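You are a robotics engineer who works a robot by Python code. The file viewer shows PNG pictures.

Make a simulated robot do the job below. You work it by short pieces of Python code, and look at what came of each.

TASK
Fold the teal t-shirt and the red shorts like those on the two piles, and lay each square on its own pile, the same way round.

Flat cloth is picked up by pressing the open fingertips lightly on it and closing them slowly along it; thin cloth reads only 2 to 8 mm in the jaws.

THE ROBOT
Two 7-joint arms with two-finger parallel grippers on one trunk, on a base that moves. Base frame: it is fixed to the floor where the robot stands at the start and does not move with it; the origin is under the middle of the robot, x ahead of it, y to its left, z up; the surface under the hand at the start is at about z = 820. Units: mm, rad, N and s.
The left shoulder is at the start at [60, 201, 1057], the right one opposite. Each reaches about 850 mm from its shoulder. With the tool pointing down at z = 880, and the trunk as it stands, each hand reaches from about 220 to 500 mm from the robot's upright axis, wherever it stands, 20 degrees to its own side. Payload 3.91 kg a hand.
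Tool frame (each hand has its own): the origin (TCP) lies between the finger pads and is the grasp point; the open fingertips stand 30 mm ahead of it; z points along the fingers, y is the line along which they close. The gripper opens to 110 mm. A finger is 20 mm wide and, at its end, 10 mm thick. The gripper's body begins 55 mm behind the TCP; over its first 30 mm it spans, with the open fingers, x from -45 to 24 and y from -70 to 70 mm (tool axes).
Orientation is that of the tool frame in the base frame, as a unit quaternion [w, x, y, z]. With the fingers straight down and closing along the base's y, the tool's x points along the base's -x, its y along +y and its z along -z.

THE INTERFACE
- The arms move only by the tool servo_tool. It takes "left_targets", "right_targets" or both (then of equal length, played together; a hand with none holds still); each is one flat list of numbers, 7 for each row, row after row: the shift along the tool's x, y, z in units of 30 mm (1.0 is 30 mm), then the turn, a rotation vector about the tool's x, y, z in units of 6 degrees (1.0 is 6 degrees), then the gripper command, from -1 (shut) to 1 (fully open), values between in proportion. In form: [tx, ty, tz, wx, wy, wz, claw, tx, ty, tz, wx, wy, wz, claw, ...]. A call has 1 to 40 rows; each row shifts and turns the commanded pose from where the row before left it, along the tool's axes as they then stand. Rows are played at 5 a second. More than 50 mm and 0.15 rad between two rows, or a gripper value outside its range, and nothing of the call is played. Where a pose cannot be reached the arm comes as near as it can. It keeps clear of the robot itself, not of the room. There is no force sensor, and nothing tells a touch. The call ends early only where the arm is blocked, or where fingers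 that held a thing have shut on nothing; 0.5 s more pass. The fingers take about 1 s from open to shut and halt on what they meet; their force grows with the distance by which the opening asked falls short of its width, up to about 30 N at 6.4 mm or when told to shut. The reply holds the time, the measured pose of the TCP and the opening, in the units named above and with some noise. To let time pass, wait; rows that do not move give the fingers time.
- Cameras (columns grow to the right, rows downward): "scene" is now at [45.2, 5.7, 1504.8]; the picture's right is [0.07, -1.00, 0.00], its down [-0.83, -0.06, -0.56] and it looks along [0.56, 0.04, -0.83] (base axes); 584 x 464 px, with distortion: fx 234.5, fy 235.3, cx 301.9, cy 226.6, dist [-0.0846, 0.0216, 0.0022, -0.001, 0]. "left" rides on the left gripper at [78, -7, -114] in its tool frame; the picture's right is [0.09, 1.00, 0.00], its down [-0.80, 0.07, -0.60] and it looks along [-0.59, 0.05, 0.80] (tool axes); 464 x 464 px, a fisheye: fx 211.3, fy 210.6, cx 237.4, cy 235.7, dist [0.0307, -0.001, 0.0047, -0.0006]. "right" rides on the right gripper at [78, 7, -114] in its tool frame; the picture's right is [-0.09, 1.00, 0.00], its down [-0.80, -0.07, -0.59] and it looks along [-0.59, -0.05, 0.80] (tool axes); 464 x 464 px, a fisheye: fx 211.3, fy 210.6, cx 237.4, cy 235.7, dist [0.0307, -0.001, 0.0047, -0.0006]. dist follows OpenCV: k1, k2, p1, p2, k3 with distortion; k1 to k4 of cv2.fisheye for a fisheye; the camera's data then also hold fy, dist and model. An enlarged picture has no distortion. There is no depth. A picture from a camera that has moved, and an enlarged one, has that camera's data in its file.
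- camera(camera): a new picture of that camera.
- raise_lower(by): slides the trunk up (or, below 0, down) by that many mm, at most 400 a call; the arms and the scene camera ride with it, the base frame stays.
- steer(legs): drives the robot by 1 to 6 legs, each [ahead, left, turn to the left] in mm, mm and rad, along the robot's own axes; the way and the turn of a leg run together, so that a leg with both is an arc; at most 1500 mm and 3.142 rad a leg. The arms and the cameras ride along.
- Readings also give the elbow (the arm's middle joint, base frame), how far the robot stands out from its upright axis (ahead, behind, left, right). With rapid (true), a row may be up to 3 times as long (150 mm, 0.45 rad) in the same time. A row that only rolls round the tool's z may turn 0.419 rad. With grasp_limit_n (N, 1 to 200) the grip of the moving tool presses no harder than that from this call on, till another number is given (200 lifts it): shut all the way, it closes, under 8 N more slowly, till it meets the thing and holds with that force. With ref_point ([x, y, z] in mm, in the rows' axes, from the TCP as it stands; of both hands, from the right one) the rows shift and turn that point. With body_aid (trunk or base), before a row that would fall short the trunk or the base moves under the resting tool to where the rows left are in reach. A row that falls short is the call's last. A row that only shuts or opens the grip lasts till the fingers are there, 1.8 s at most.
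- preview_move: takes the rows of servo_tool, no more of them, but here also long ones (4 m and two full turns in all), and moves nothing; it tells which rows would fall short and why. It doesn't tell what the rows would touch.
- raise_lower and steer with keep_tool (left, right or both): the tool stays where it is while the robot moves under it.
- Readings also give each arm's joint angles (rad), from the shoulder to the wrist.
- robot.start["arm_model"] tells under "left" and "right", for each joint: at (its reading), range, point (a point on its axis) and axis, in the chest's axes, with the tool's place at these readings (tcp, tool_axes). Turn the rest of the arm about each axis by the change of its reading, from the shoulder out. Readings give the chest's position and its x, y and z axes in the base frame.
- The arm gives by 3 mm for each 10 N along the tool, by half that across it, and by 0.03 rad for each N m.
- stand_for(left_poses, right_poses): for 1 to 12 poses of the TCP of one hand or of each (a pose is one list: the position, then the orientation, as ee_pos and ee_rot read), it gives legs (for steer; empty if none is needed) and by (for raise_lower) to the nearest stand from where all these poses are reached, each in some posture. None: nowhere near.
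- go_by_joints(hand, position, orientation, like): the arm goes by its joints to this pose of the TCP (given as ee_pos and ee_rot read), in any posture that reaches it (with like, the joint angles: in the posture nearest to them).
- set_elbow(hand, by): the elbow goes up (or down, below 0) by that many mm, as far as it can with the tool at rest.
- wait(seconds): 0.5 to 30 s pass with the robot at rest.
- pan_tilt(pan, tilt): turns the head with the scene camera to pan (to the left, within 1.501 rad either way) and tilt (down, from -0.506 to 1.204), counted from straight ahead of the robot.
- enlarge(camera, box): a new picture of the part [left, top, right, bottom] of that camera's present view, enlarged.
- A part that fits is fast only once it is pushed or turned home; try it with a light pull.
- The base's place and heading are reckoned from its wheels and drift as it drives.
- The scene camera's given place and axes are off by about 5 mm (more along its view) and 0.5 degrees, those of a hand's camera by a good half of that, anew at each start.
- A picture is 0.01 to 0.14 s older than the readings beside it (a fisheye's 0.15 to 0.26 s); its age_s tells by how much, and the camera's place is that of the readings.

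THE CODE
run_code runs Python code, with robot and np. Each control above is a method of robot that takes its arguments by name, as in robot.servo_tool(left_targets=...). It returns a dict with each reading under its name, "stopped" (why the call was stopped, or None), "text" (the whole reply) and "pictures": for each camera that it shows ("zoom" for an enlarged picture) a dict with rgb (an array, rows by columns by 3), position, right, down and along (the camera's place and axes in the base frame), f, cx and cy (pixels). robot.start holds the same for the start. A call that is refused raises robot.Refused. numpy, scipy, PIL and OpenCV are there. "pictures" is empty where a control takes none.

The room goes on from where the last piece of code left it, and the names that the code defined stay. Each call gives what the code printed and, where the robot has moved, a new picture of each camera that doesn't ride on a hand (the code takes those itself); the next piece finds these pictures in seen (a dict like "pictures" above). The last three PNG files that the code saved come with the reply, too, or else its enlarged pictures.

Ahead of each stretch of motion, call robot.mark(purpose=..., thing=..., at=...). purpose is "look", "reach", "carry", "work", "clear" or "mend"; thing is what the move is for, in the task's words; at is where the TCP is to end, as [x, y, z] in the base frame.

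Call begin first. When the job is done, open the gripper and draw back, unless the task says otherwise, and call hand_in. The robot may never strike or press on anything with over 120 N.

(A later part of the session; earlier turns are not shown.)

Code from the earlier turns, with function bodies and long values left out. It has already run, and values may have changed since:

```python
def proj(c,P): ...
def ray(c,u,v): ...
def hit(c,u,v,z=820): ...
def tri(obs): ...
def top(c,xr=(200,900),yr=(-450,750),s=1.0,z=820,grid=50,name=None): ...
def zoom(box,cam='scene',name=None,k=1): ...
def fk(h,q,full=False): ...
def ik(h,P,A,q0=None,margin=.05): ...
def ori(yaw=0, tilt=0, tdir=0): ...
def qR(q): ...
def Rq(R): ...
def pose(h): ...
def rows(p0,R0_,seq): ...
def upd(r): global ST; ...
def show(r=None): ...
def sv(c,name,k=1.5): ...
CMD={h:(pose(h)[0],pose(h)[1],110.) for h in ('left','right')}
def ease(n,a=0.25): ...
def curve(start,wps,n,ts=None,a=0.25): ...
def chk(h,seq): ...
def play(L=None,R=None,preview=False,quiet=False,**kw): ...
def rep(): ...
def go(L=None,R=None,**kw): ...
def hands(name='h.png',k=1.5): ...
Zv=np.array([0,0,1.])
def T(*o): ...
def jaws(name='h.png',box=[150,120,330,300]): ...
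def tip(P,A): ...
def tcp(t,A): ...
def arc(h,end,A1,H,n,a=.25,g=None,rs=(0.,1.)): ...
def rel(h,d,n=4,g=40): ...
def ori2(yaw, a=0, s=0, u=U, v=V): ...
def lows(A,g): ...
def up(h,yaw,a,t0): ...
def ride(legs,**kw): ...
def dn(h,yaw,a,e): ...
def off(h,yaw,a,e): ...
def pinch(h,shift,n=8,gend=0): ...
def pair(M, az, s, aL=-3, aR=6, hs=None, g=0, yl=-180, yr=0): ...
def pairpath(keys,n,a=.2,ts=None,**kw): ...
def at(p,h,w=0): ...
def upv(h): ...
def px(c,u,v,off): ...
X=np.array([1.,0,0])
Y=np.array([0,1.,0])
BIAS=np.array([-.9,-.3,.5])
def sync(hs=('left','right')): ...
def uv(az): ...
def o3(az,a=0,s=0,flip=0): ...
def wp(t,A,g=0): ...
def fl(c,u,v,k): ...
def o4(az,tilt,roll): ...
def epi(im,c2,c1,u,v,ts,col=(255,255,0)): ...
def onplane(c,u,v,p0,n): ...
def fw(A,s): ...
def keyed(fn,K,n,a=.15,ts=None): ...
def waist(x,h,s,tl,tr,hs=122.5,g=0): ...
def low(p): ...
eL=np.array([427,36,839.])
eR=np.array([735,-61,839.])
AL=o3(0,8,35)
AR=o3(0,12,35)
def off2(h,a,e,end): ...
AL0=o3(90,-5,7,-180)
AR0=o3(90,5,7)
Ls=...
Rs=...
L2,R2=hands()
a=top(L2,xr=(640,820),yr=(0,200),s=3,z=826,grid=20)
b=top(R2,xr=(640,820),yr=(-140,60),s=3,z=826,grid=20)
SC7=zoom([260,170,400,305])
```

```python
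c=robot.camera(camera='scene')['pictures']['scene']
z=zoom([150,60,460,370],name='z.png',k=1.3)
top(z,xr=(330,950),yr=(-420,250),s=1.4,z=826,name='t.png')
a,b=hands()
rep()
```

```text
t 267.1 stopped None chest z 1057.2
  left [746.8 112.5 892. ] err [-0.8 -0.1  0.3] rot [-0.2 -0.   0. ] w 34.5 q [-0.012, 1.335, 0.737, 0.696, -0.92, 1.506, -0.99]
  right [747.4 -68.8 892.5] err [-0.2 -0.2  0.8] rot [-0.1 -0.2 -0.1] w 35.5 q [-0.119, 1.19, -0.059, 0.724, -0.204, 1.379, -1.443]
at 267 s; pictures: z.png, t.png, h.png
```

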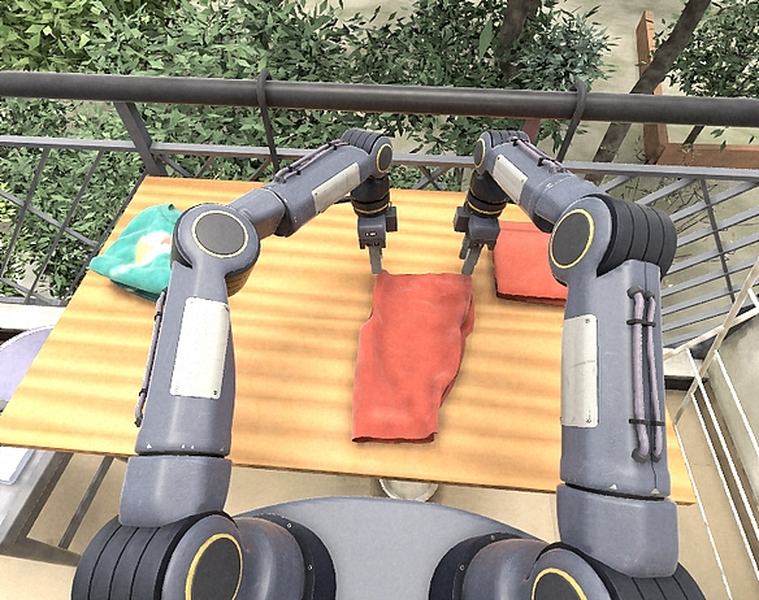

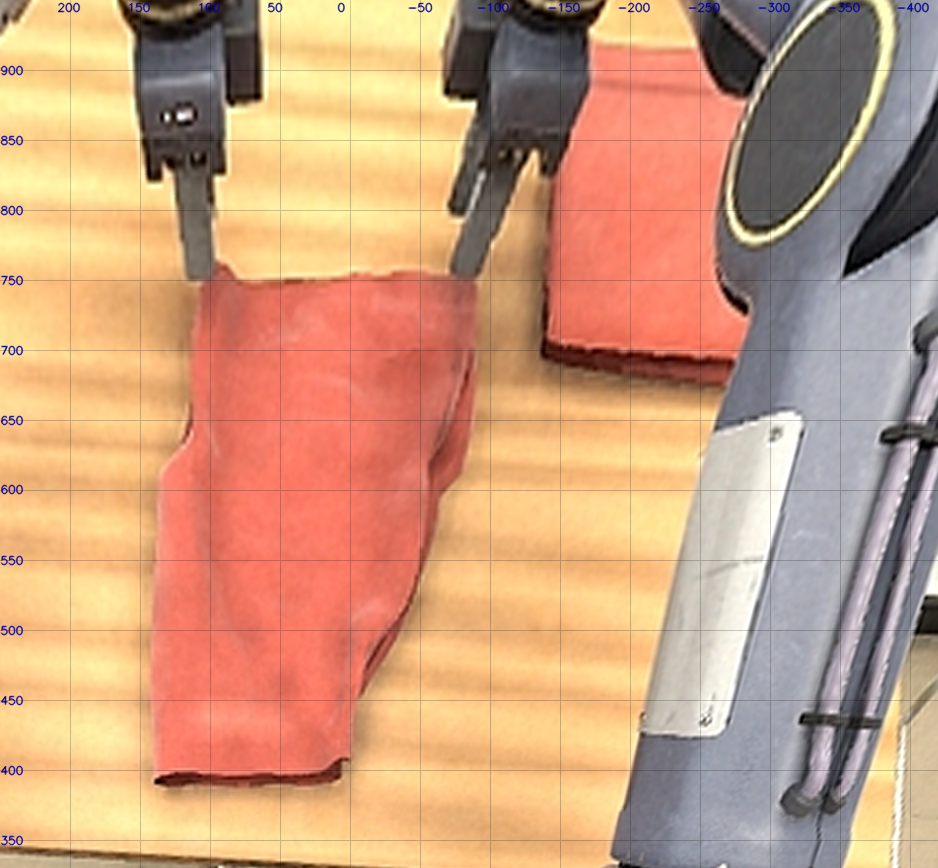

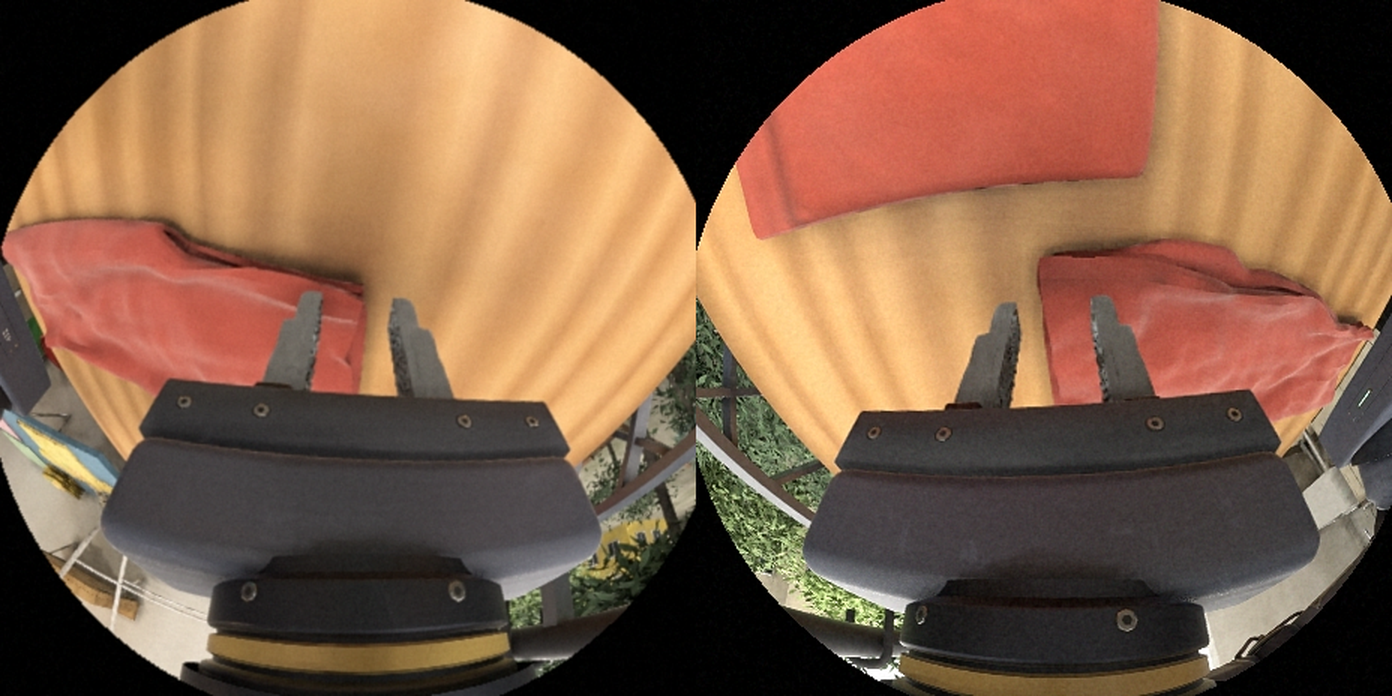

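```python
ia=top(a,xr=(580,820),yr=(-20,180),s=3,z=826,grid=20);ib=top(b,xr=(580,820),yr=(-160,40),s=3,z=826,grid=20)
sv(np.hstack([ia,ib]),'t.png',1)
print(BIAS)
```

```text
[-0.9 -0.3  0.5]
at 267 s; pictures: t.png
```

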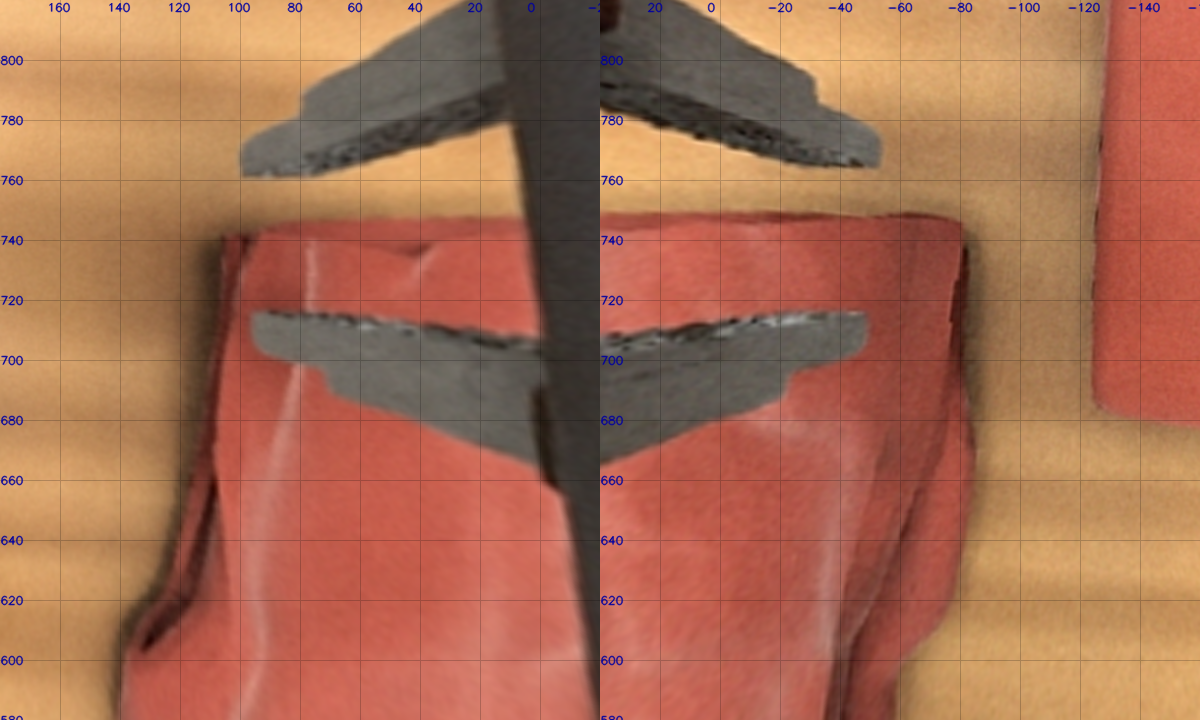

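```python
robot.mark(purpose='reach',thing='red shorts (hem corners)',at=[740,91,853])
AL0=o3(90,-5,7,-180);AR0=o3(90,5,7)
L=curve(CMD['left'],[wp([738,91,842],AL0,36),wp([737,89,822.6],AL0,36)],7)
R=curve(CMD['right'],[wp([739,-64,842],AR0,36),wp([738,-64,822.6],AR0,36)],7)
go(L,R)
a,b=jaws()
```

```text
left 7 (np.float64(9.1), 0.0)
right 7 (np.float64(6.9), 0.0)
every row is in reach
t 268.9 stopped None chest z 1056.6
  left [740.3  91.7 853.9] err [-0.3  0.1  1.6] rot [-0. -0.  0.] w 34.3 q [-0.019, 1.407, 0.747, 0.705, -0.96, 1.447, -0.951]
  right [740.6 -68.  853.4] err [-1.  -1.4  1.1] rot [-0.1 -0.2 -0.1] w 35.5 q [-0.101, 1.22, -0.059, 0.789, -0.211, 1.283, -1.44]
at 269 s; pictures: scene, h.png
```

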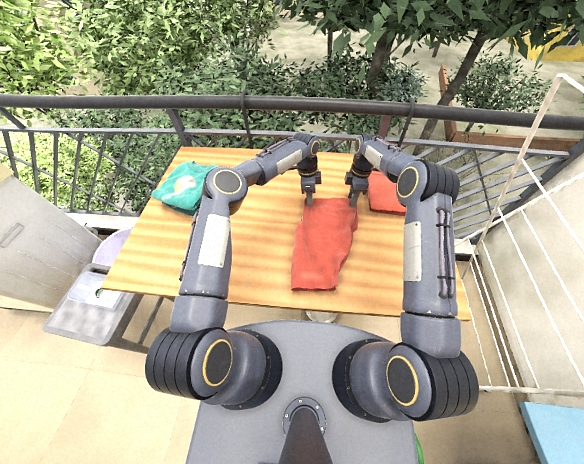

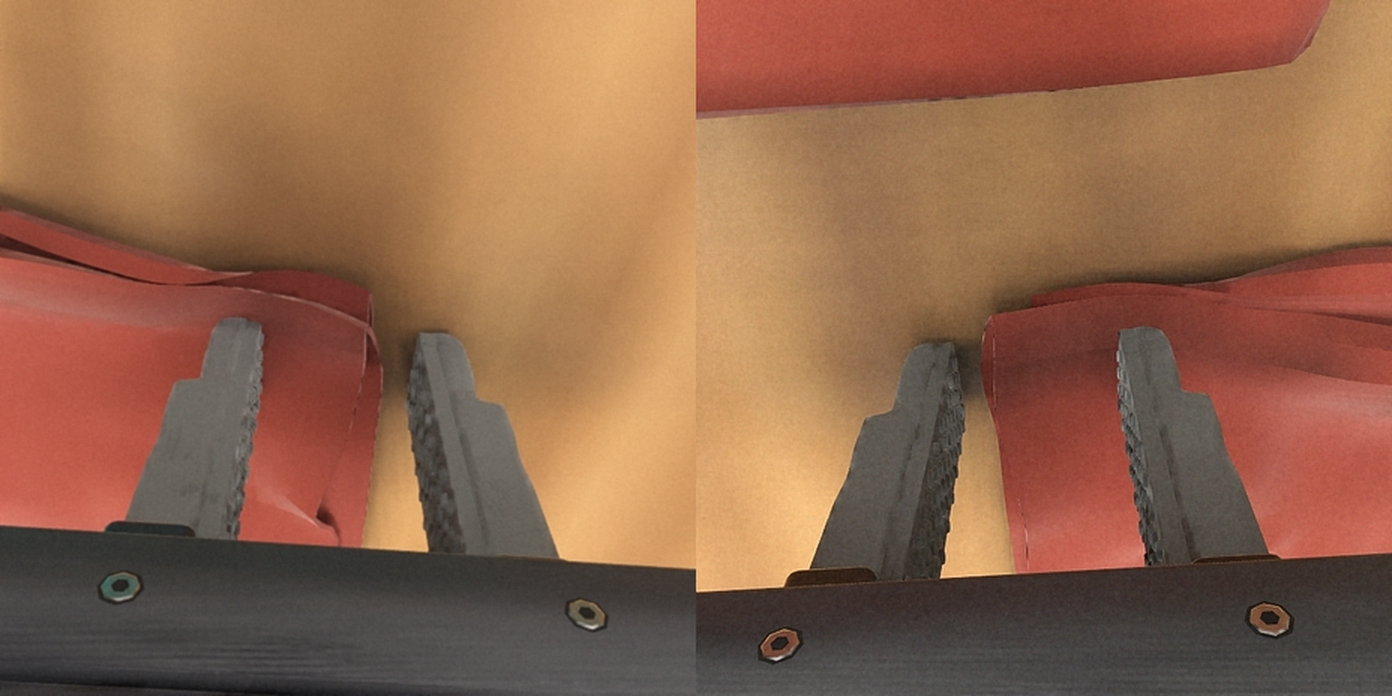

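```python
robot.mark(purpose='reach',thing='red shorts (hem corners)',at=[728,91,852])
L=pinch('left',-13*X-1.0*Zv,n=7);R=pinch('right',-13*X-1.2*Zv,n=7)
go(L,R)
a,b=jaws()
```

```text
left 9 (np.float64(1.9), 0)
right 9 (np.float64(1.9), 0)
every row is in reach
t 270.9 stopped None chest z 1056.6
  left [728.1  91.  854.8] err [ 0.5 -0.6  3.5] rot [-0.3 -0.2  0.2] w 7.0 q [0.005, 1.37, 0.745, 0.806, -0.956, 1.408, -0.901]
  right [728.8 -67.4 853. ] err [ 0.2 -0.8  1.9] rot [-0.1 -0.  -0. ] w 9.2 q [-0.105, 1.182, -0.061, 0.874, -0.213, 1.241, -1.431]
at 271 s; pictures: scene, h.png
```

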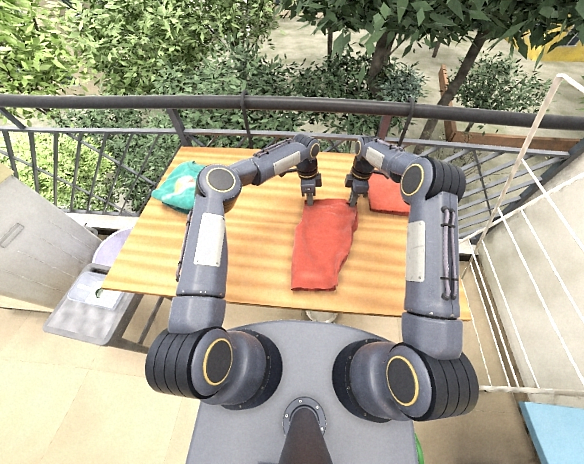

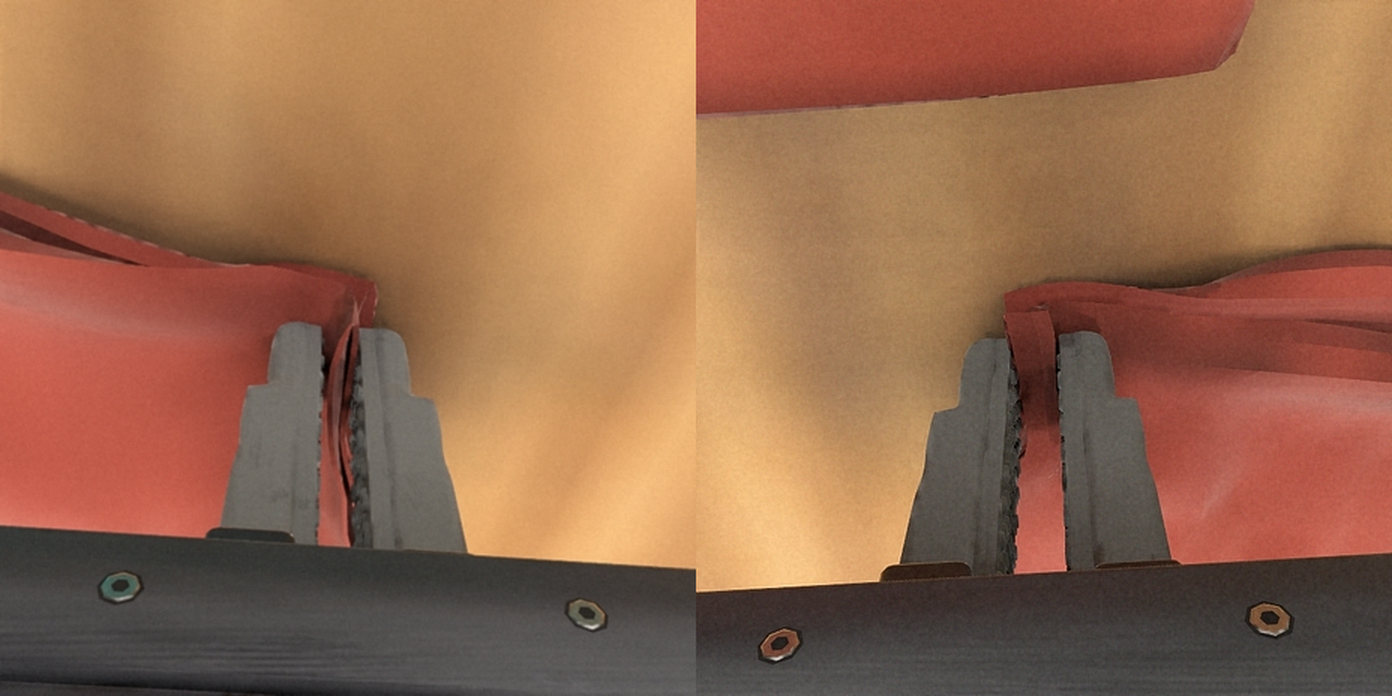

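```python
robot.mark(purpose='work',thing='red shorts (fold legs over)',at=[480,92,868])
AL1=o3(90,-5,-22,-180);AR1=o3(90,5,-22)
FL=arc('left',[490,90,840],AL1,92,20);FR=arc('right',[490,-66,840],AR1,92,20)
for p in FL: print(tip(p[0],p[1]).round(0), round(float(np.linalg.norm(tip(p[0],p[1])[[0,2]]-[605,824]))))
print(play(FL,FR,preview=True))
play(FL[:8],FR[:8])
a,b=hands()
z=zoom([240,130,420,310],name='z.png',k=1.3)
```

```text
[723.  89. 826.] 118
[721.  89. 834.] 116
[716.  89. 846.] 113
[708.  89. 860.] 110
[697.  89. 877.] 106
[682.  89. 891.] 102
[665.  89. 903.] 100
[647.  89. 913.] 98
[627.  89. 920.] 98
[607.  90. 923.] 99
[587.  90. 923.] 100
[567.  90. 919.] 103
[549.  90. 913.] 105
[532.  90. 903.] 108
[517.  90. 891.] 110
[506.  90. 876.] 112
[498.  90. 863.] 114
[493.  90. 852.] 115
[491.  90. 844.] 116
[490.  90. 840.] 116
left 20 (np.float64(21.6), 0.031)
right 20 (np.float64(21.7), 0.031)
every row is in reach
True
t 273.0 stopped None chest z 1057.2
  left [643.6  92.1 942.6] err [-1.3  0.2 -0.2] rot [-0.4  0.1  0.2] w 3.1 q [0.079, 0.988, 0.791, 1.431, -0.998, 1.206, -0.557]
  right [644.4 -67.5 943.3] err [-1.1 -0.2  0.6] rot [-0.2 -0.  -0.2] w 8.8 q [-0.208, 0.709, -0.08, 1.504, -0.274, 0.92, -1.316]
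at 273 s; pictures: scene, h.png, z.png
```

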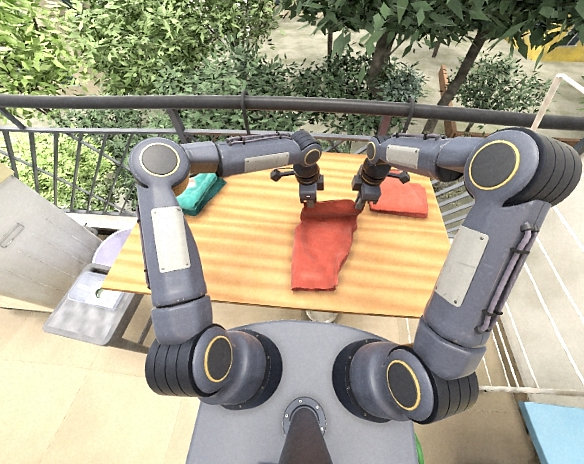

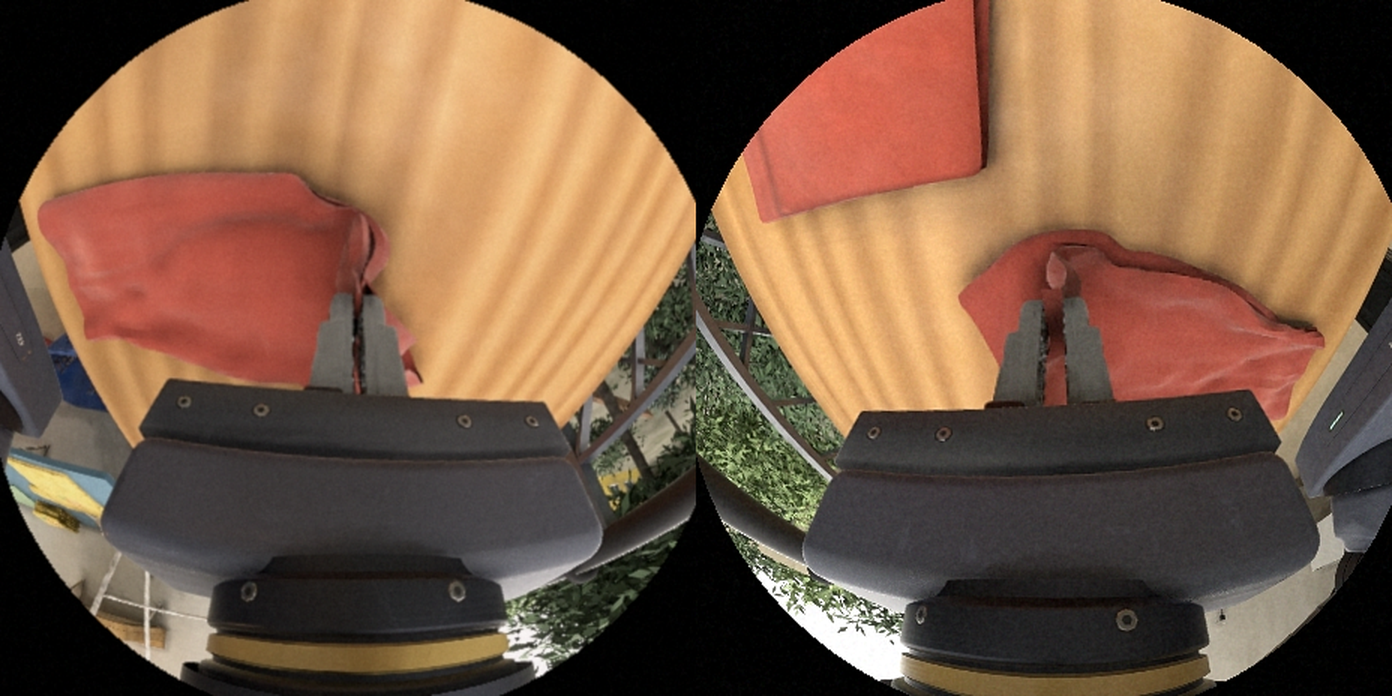

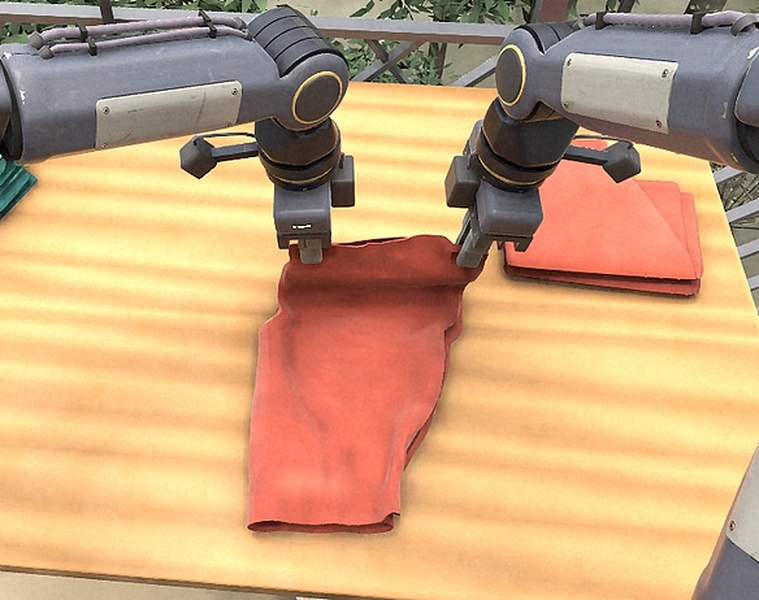

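```python
a=zoom([170,110,330,270],cam='left');b=zoom([150,120,330,300],cam='right');sv(np.hstack([a['rgb'],b['rgb']]),'h.png',1.5)
a2=robot.camera(camera='left')['pictures']['left'];b2=robot.camera(camera='right')['pictures']['right']
ia=top(a2,xr=(540,820),yr=(-60,180),s=2.6,z=823,grid=20);ib=top(b2,xr=(540,820),yr=(-160,80),s=2.6,z=823,grid=20)
sv(np.hstack([ia,ib]),'t.png',1)
z=zoom([290,180,380,250],name='z.png',k=1.5)
```

```text
at 273 s; pictures: h.png, t.png, z.png
```

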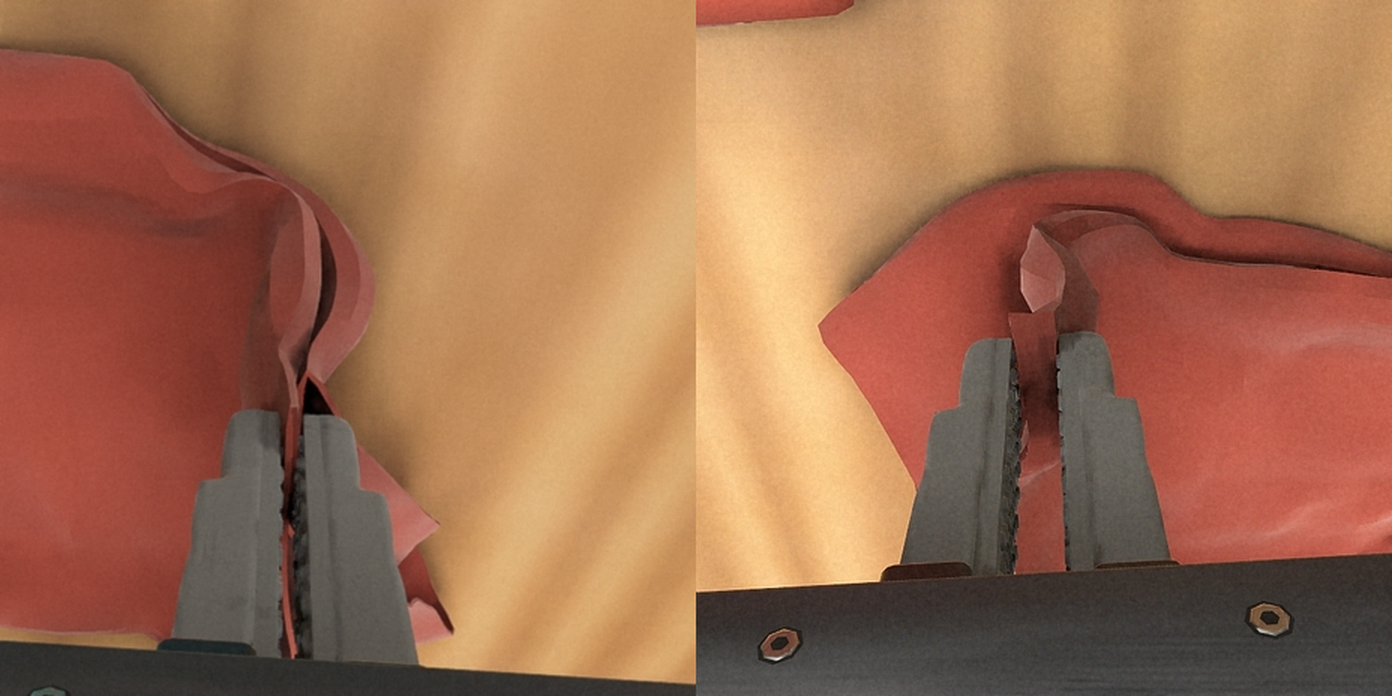

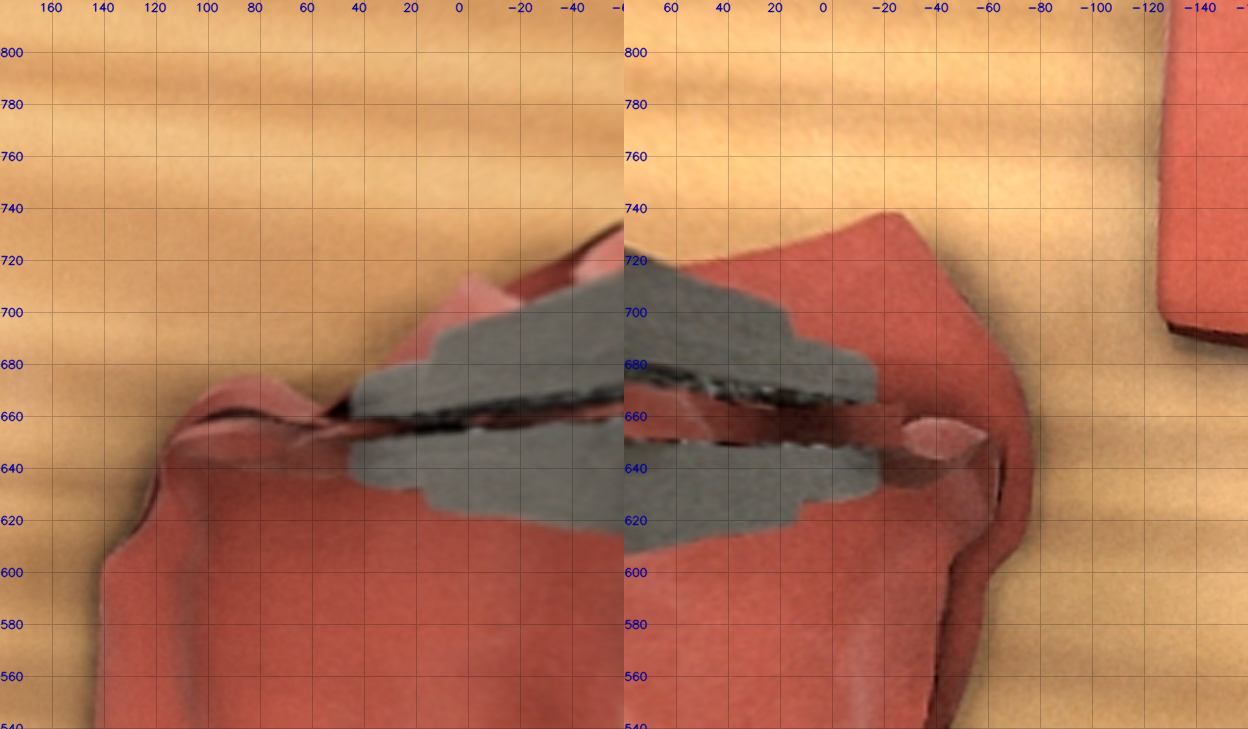

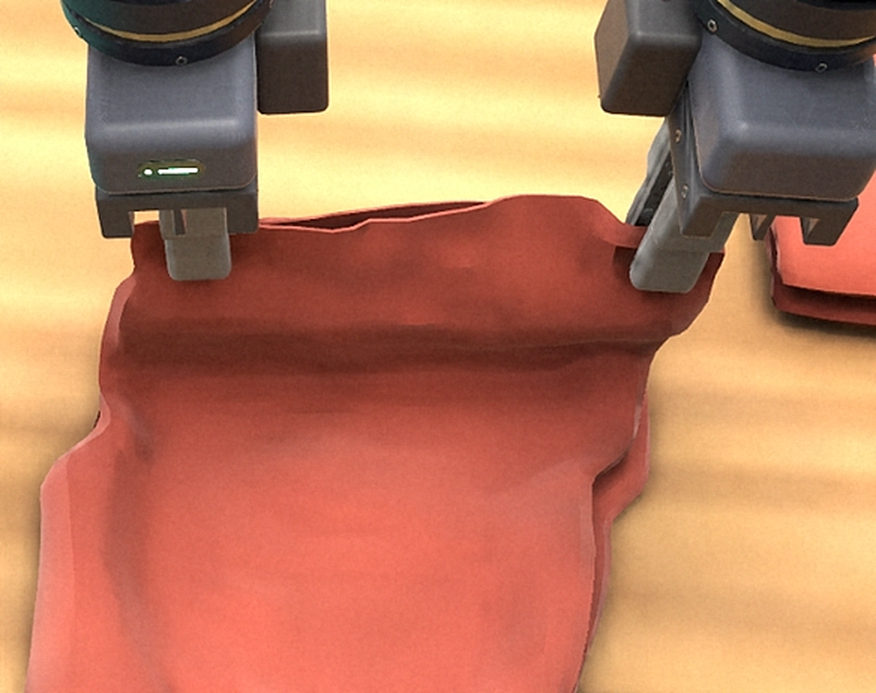

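```python
print(T((a,455,632,1.5),(b,820-696,327,1.5)))
print(T((a,440,523,1.5),(b,820-696,327,1.5)))
for zz in (822,835,850,865,880):
    print(zz,hit(b,(820-696)/1.5,327/1.5,zz).round(0),hit(a,455/1.5,632/1.5,zz).round(0),hit(a,440/1.5,523/1.5,zz).round(0))
```

```text
(array([726.5, -37.6, 845.3]), array([0.2, 0.2]))
(array([733.6, -17.4, 807.1]), array([10.1, 10.1]))
822 [738. -24. 822.] [738. -63. 822.] [717.  -2. 822.]
835 [732. -32. 835.] [731. -49. 835.] [712.   9. 835.]
850 [724. -40. 850.] [724. -32. 850.] [706.  21. 850.]
865 [717. -49. 865.] [717. -16. 865.] [700.  33. 865.]
880 [710. -58. 880.] [709.  -0. 880.] [694.  45. 880.]
at 273 s; pictures: none, as the robot has not moved
```

```python
robot.mark(purpose='mend',thing='red shorts (lower leg missed by right hand)',at=[729,-68,858])
L=curve(CMD['left'],[wp([690,89,886],o3(90,-5,0,-180)),wp([718,89,848],o3(90,-5,5,-180)),wp([726,89,828],AL0)],9)
R=curve(CMD['right'],[wp([690,-66,886],o3(90,5,0)),wp([718,-66,848],o3(90,5,5)),wp([726,-66,829],AR0)],9)
go(L,R)
a,b=jaws()
a2=robot.camera(camera='left')['pictures']['left'];b2=robot.camera(camera='right')['pictures']['right']
ia=top(a2,xr=(540,820),yr=(-60,180),s=2.6,z=823,grid=20);ib=top(b2,xr=(540,820),yr=(-160,80),s=2.6,z=823,grid=20)
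sv(np.hstack([ia,ib]),'t.png',1)
z=zoom([280,180,380,300],name='z.png',k=1.5)
```

```text
left 9 (np.float64(17.1), 0.03)
right 9 (np.float64(16.9), 0.03)
every row is in reach
t 275.6 stopped None chest z 1057.3
  left [728.7  91.1 858.9] err [-0.9 -0.5  1.2] rot [-0.2 -0.   0. ] w 3.1 q [-0.007, 1.361, 0.721, 0.798, -0.929, 1.412, -0.913]
  right [728.7 -68.9 859.4] err [-0.9 -0.3  0.7] rot [-0.2 -0.3 -0.2] w 9.0 q [-0.103, 1.168, -0.049, 0.881, -0.227, 1.244, -1.421]
at 276 s; pictures: scene, h.png, t.png, z.png
```

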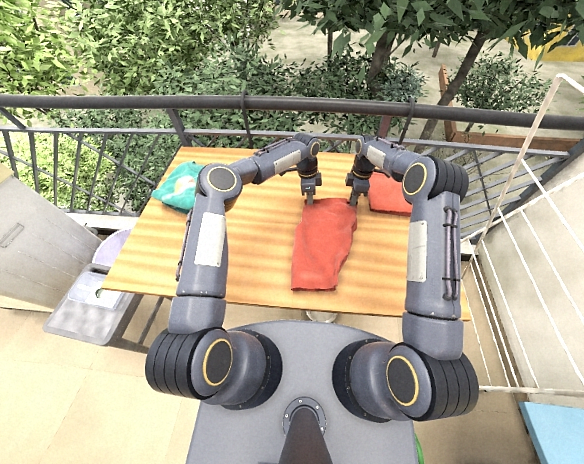

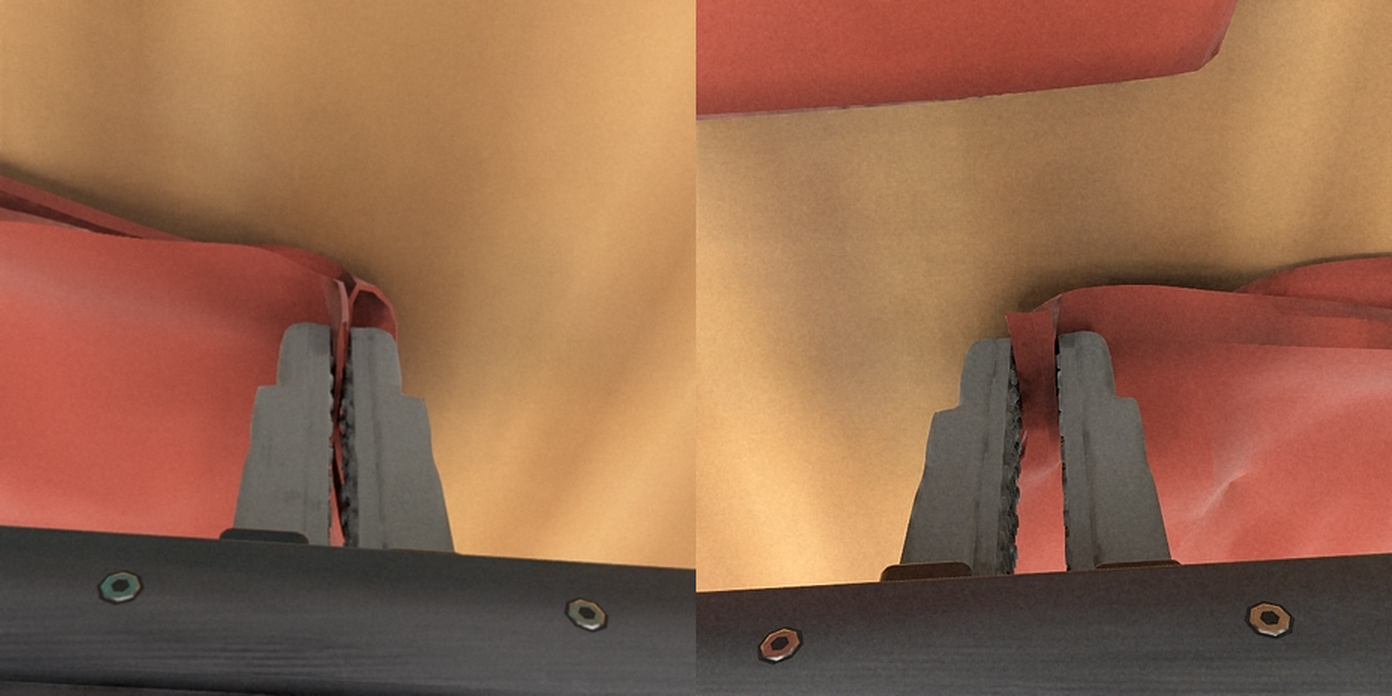

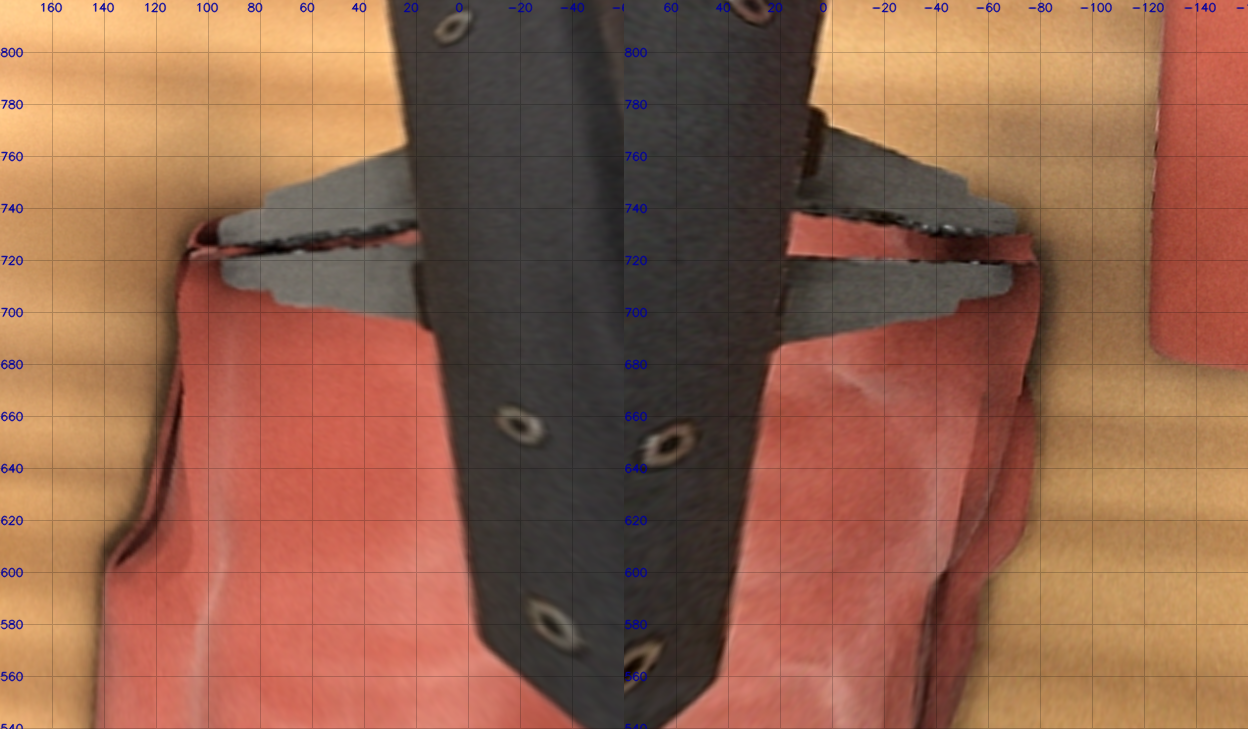

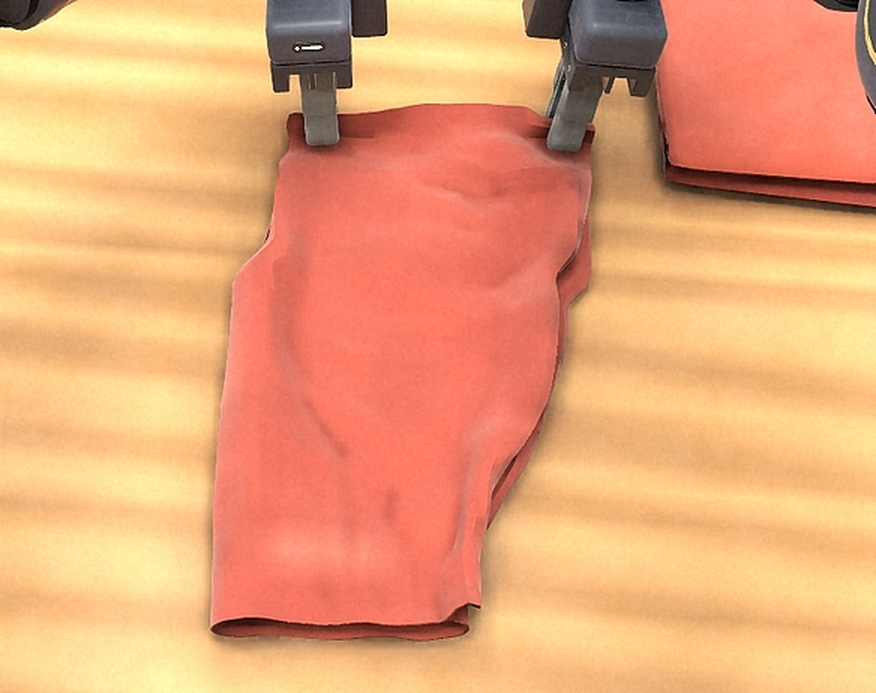

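```python
robot.mark(purpose='mend',thing='red shorts (uncover lower leg corner)',at=[688,-57,897])
R=curve(CMD['right'],[wp([712,-63,852],o3(90,5,5)),wp([686,-55,867],o3(90,5,2))],6)
go(None,R)
b=zoom([130,120,330,320],cam='right',name='h.png',k=1.6)
b2=robot.camera(camera='right')['pictures']['right']
ib=top(b2,xr=(540,820),yr=(-160,80),s=2.6,z=823,grid=20,name='t.png')
z=zoom([290,180,380,250],name='z.png',k=1.5)
```

```text
right 6 (np.float64(12.6), 0.02)
every row is in reach
t 277.3 stopped None chest z 1056.9
  left [728.9  91.4 858.6] err [-0.7 -0.2  0.9] rot [-0.3  0.1  0. ] w 3.1 q [-0.005, 1.363, 0.721, 0.794, -0.929, 1.414, -0.915]
  right [686.2 -57.9 896.7] err [-0.8 -0.3 -0.2] rot [-0.1  0.2 -0.2] w 9.0 q [-0.173, 0.944, -0.079, 1.225, -0.223, 1.059, -1.363]
at 277 s; pictures: scene, h.png, t.png, z.png
```

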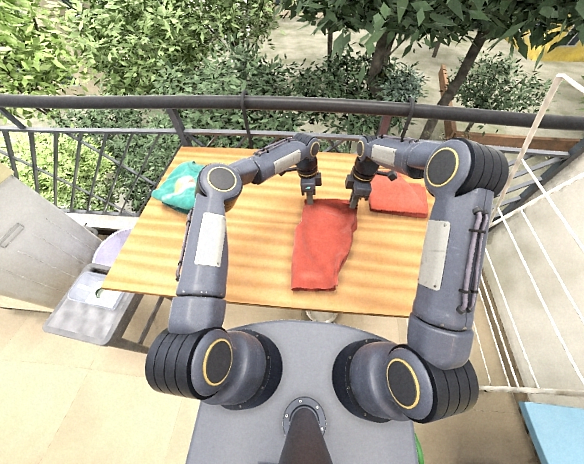

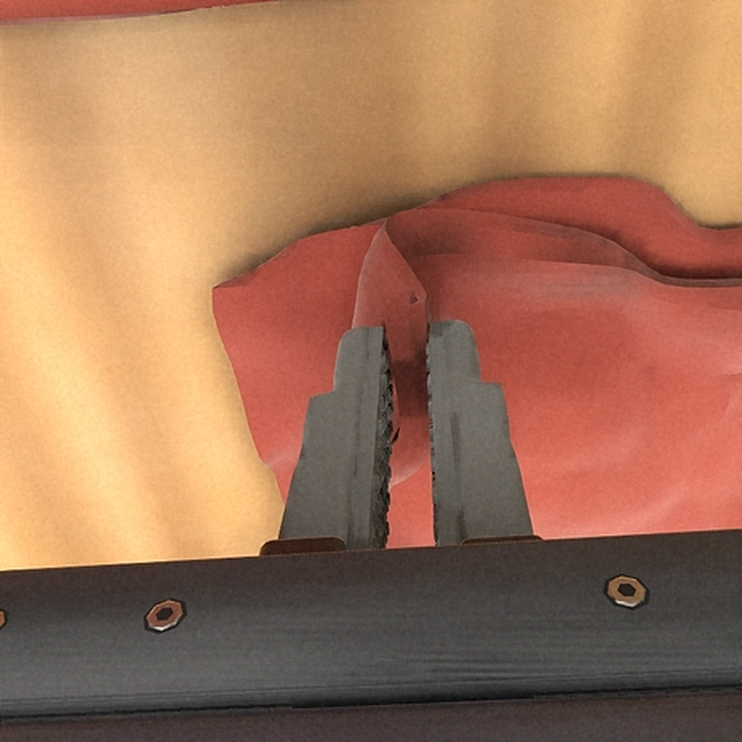

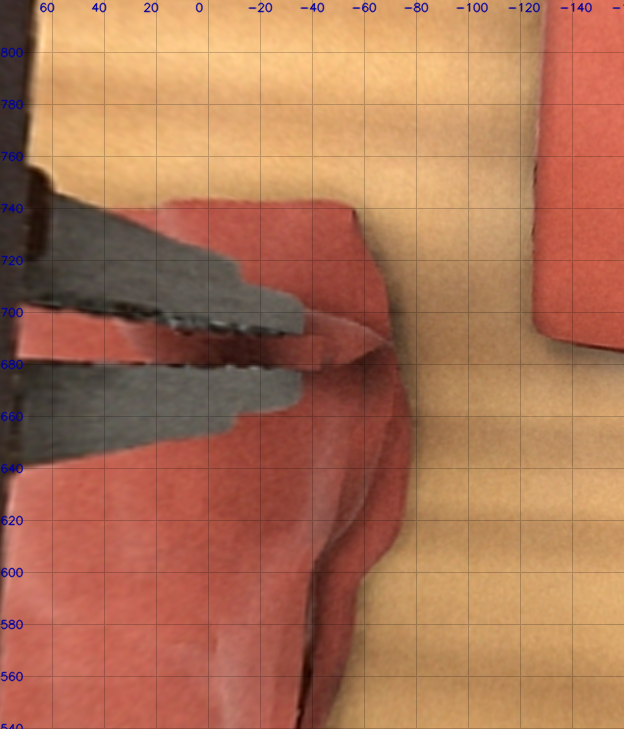

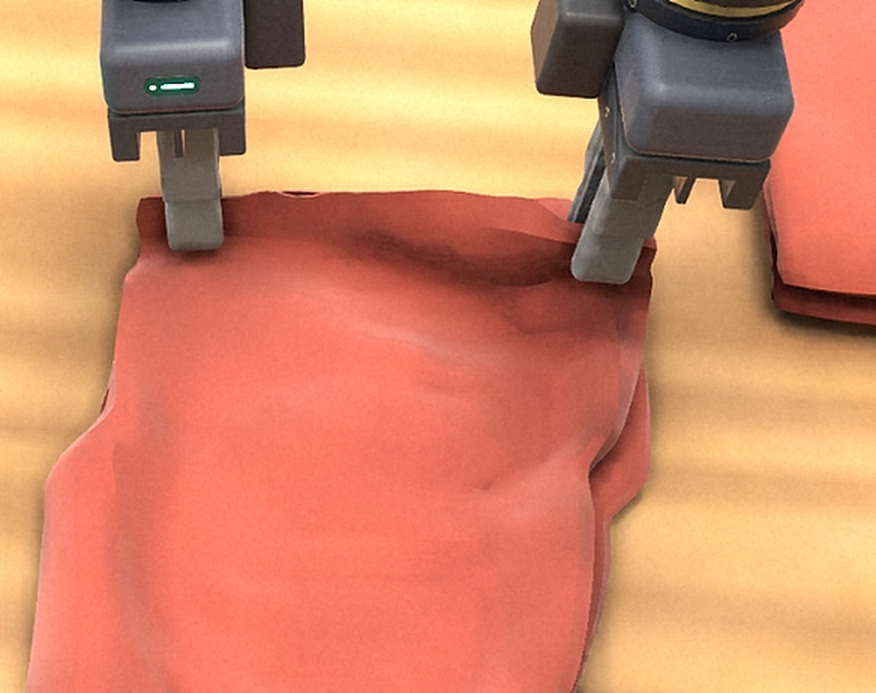

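```python
robot.mark(purpose='mend',thing='red shorts (lay hem corners together and grip both)',at=[737,-45,852])
AR0b=o3(90,2,8.5)
R=curve(CMD['right'],[wp([708,-47,849],o3(90,3,6)),wp([717,-43,828],AR0b)],6)
R+= [wp([717+17*f,-43,828],AR0b,9+33*f) for f in (.25,.5,.75,1)]
R+= [wp([734,-43,825],AR0b,42),wp([734,-43,822.3],AR0b,42)]
go(None,R)
b=zoom([150,120,330,300],cam='right',name='h.png',k=1.6)
b2=robot.camera(camera='right')['pictures']['right']
ib=top(b2,xr=(620,800),yr=(-140,40),s=3.5,z=824,grid=20,name='t.png')
z=zoom([290,180,380,250],name='z.png',k=1.5)
```

```text
right 12 (np.float64(11.6), 0.028)
every row is in reach
t 279.8 stopped None chest z 1057.0
  left [728.8  91.6 858.7] err [-0.8 -0.   1. ] rot [-0.3  0.1  0. ] w 3.1 q [-0.005, 1.361, 0.721, 0.796, -0.929, 1.414, -0.913]
  right [737.6 -44.7 853.6] err [-0.8 -0.7  1.6] rot [-0.1  0.  -0.2] w 42.0 q [-0.161, 1.26, -0.084, 0.745, -0.227, 1.335, -1.382]
at 280 s; pictures: scene, h.png, t.png, z.png
```

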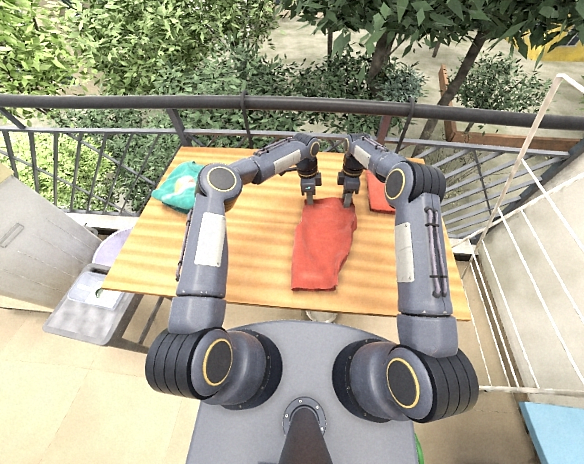

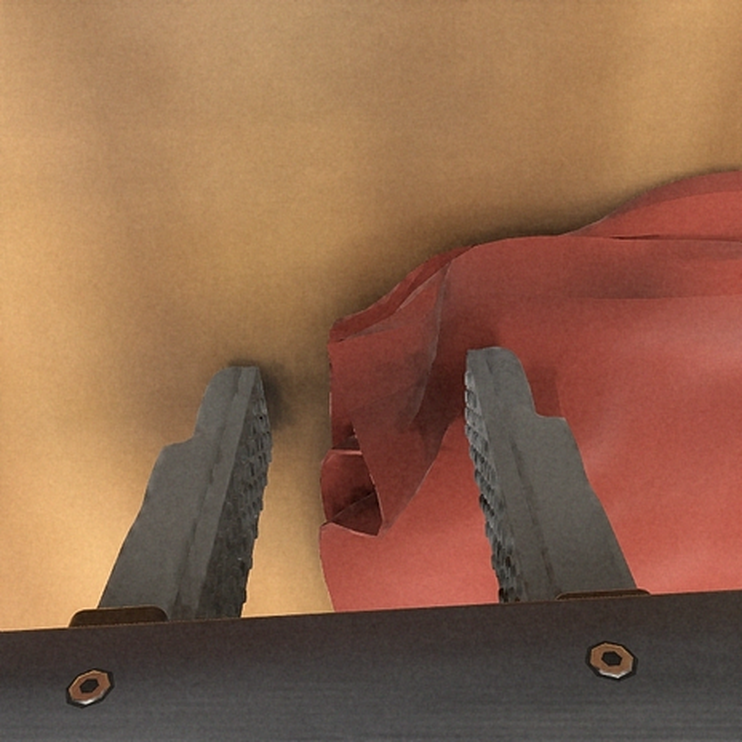

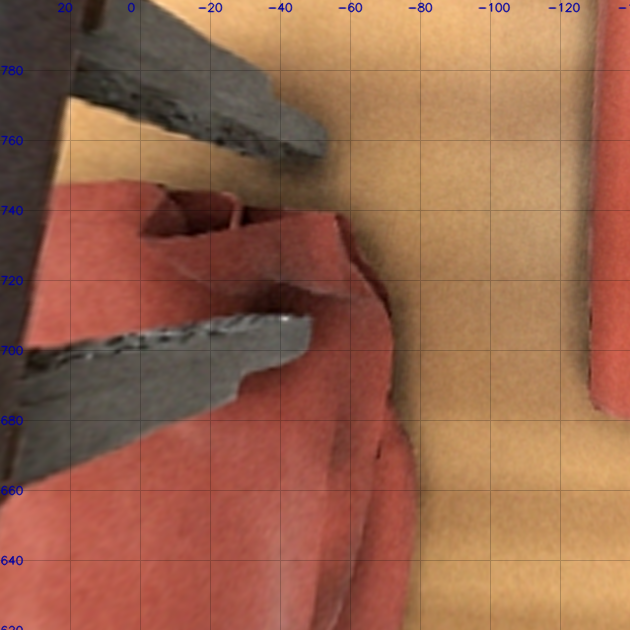

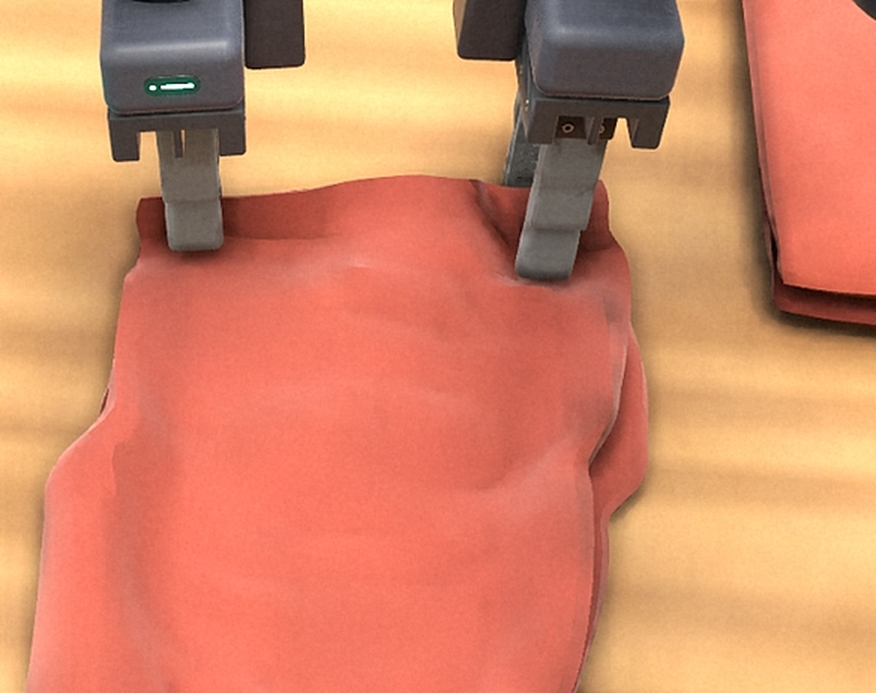

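```python
robot.mark(purpose='mend',thing='red shorts (grip both hem corners)',at=[721,-45,851])
n=8
R=[wp([734-19*f,-43,822.0-1.0*f],o3(90,2,8.5+3*f),42*(1-f)) for f in np.arange(1,n+1)/n]
R+=[R[-1]]*2
go(None,R)
b=zoom([170,140,310,280],cam='right',name='h.png',k=1.6)
```

```text
right 10 (np.float64(2.2), 0.007)
every row is in reach
t 281.9 stopped None chest z 1056.9
  left [728.9  91.6 858.5] err [-0.7 -0.   0.8] rot [-0.3  0.1  0. ] w 3.1 q [-0.005, 1.361, 0.721, 0.796, -0.929, 1.414, -0.915]
  right [721.  -44.7 852.3] err [ 0.  -0.7  1.9] rot [-0.2 -0.1 -0.3] w 8.8 q [-0.161, 1.241, -0.082, 0.798, -0.222, 1.353, -1.374]
at 282 s; pictures: scene, h.png
```

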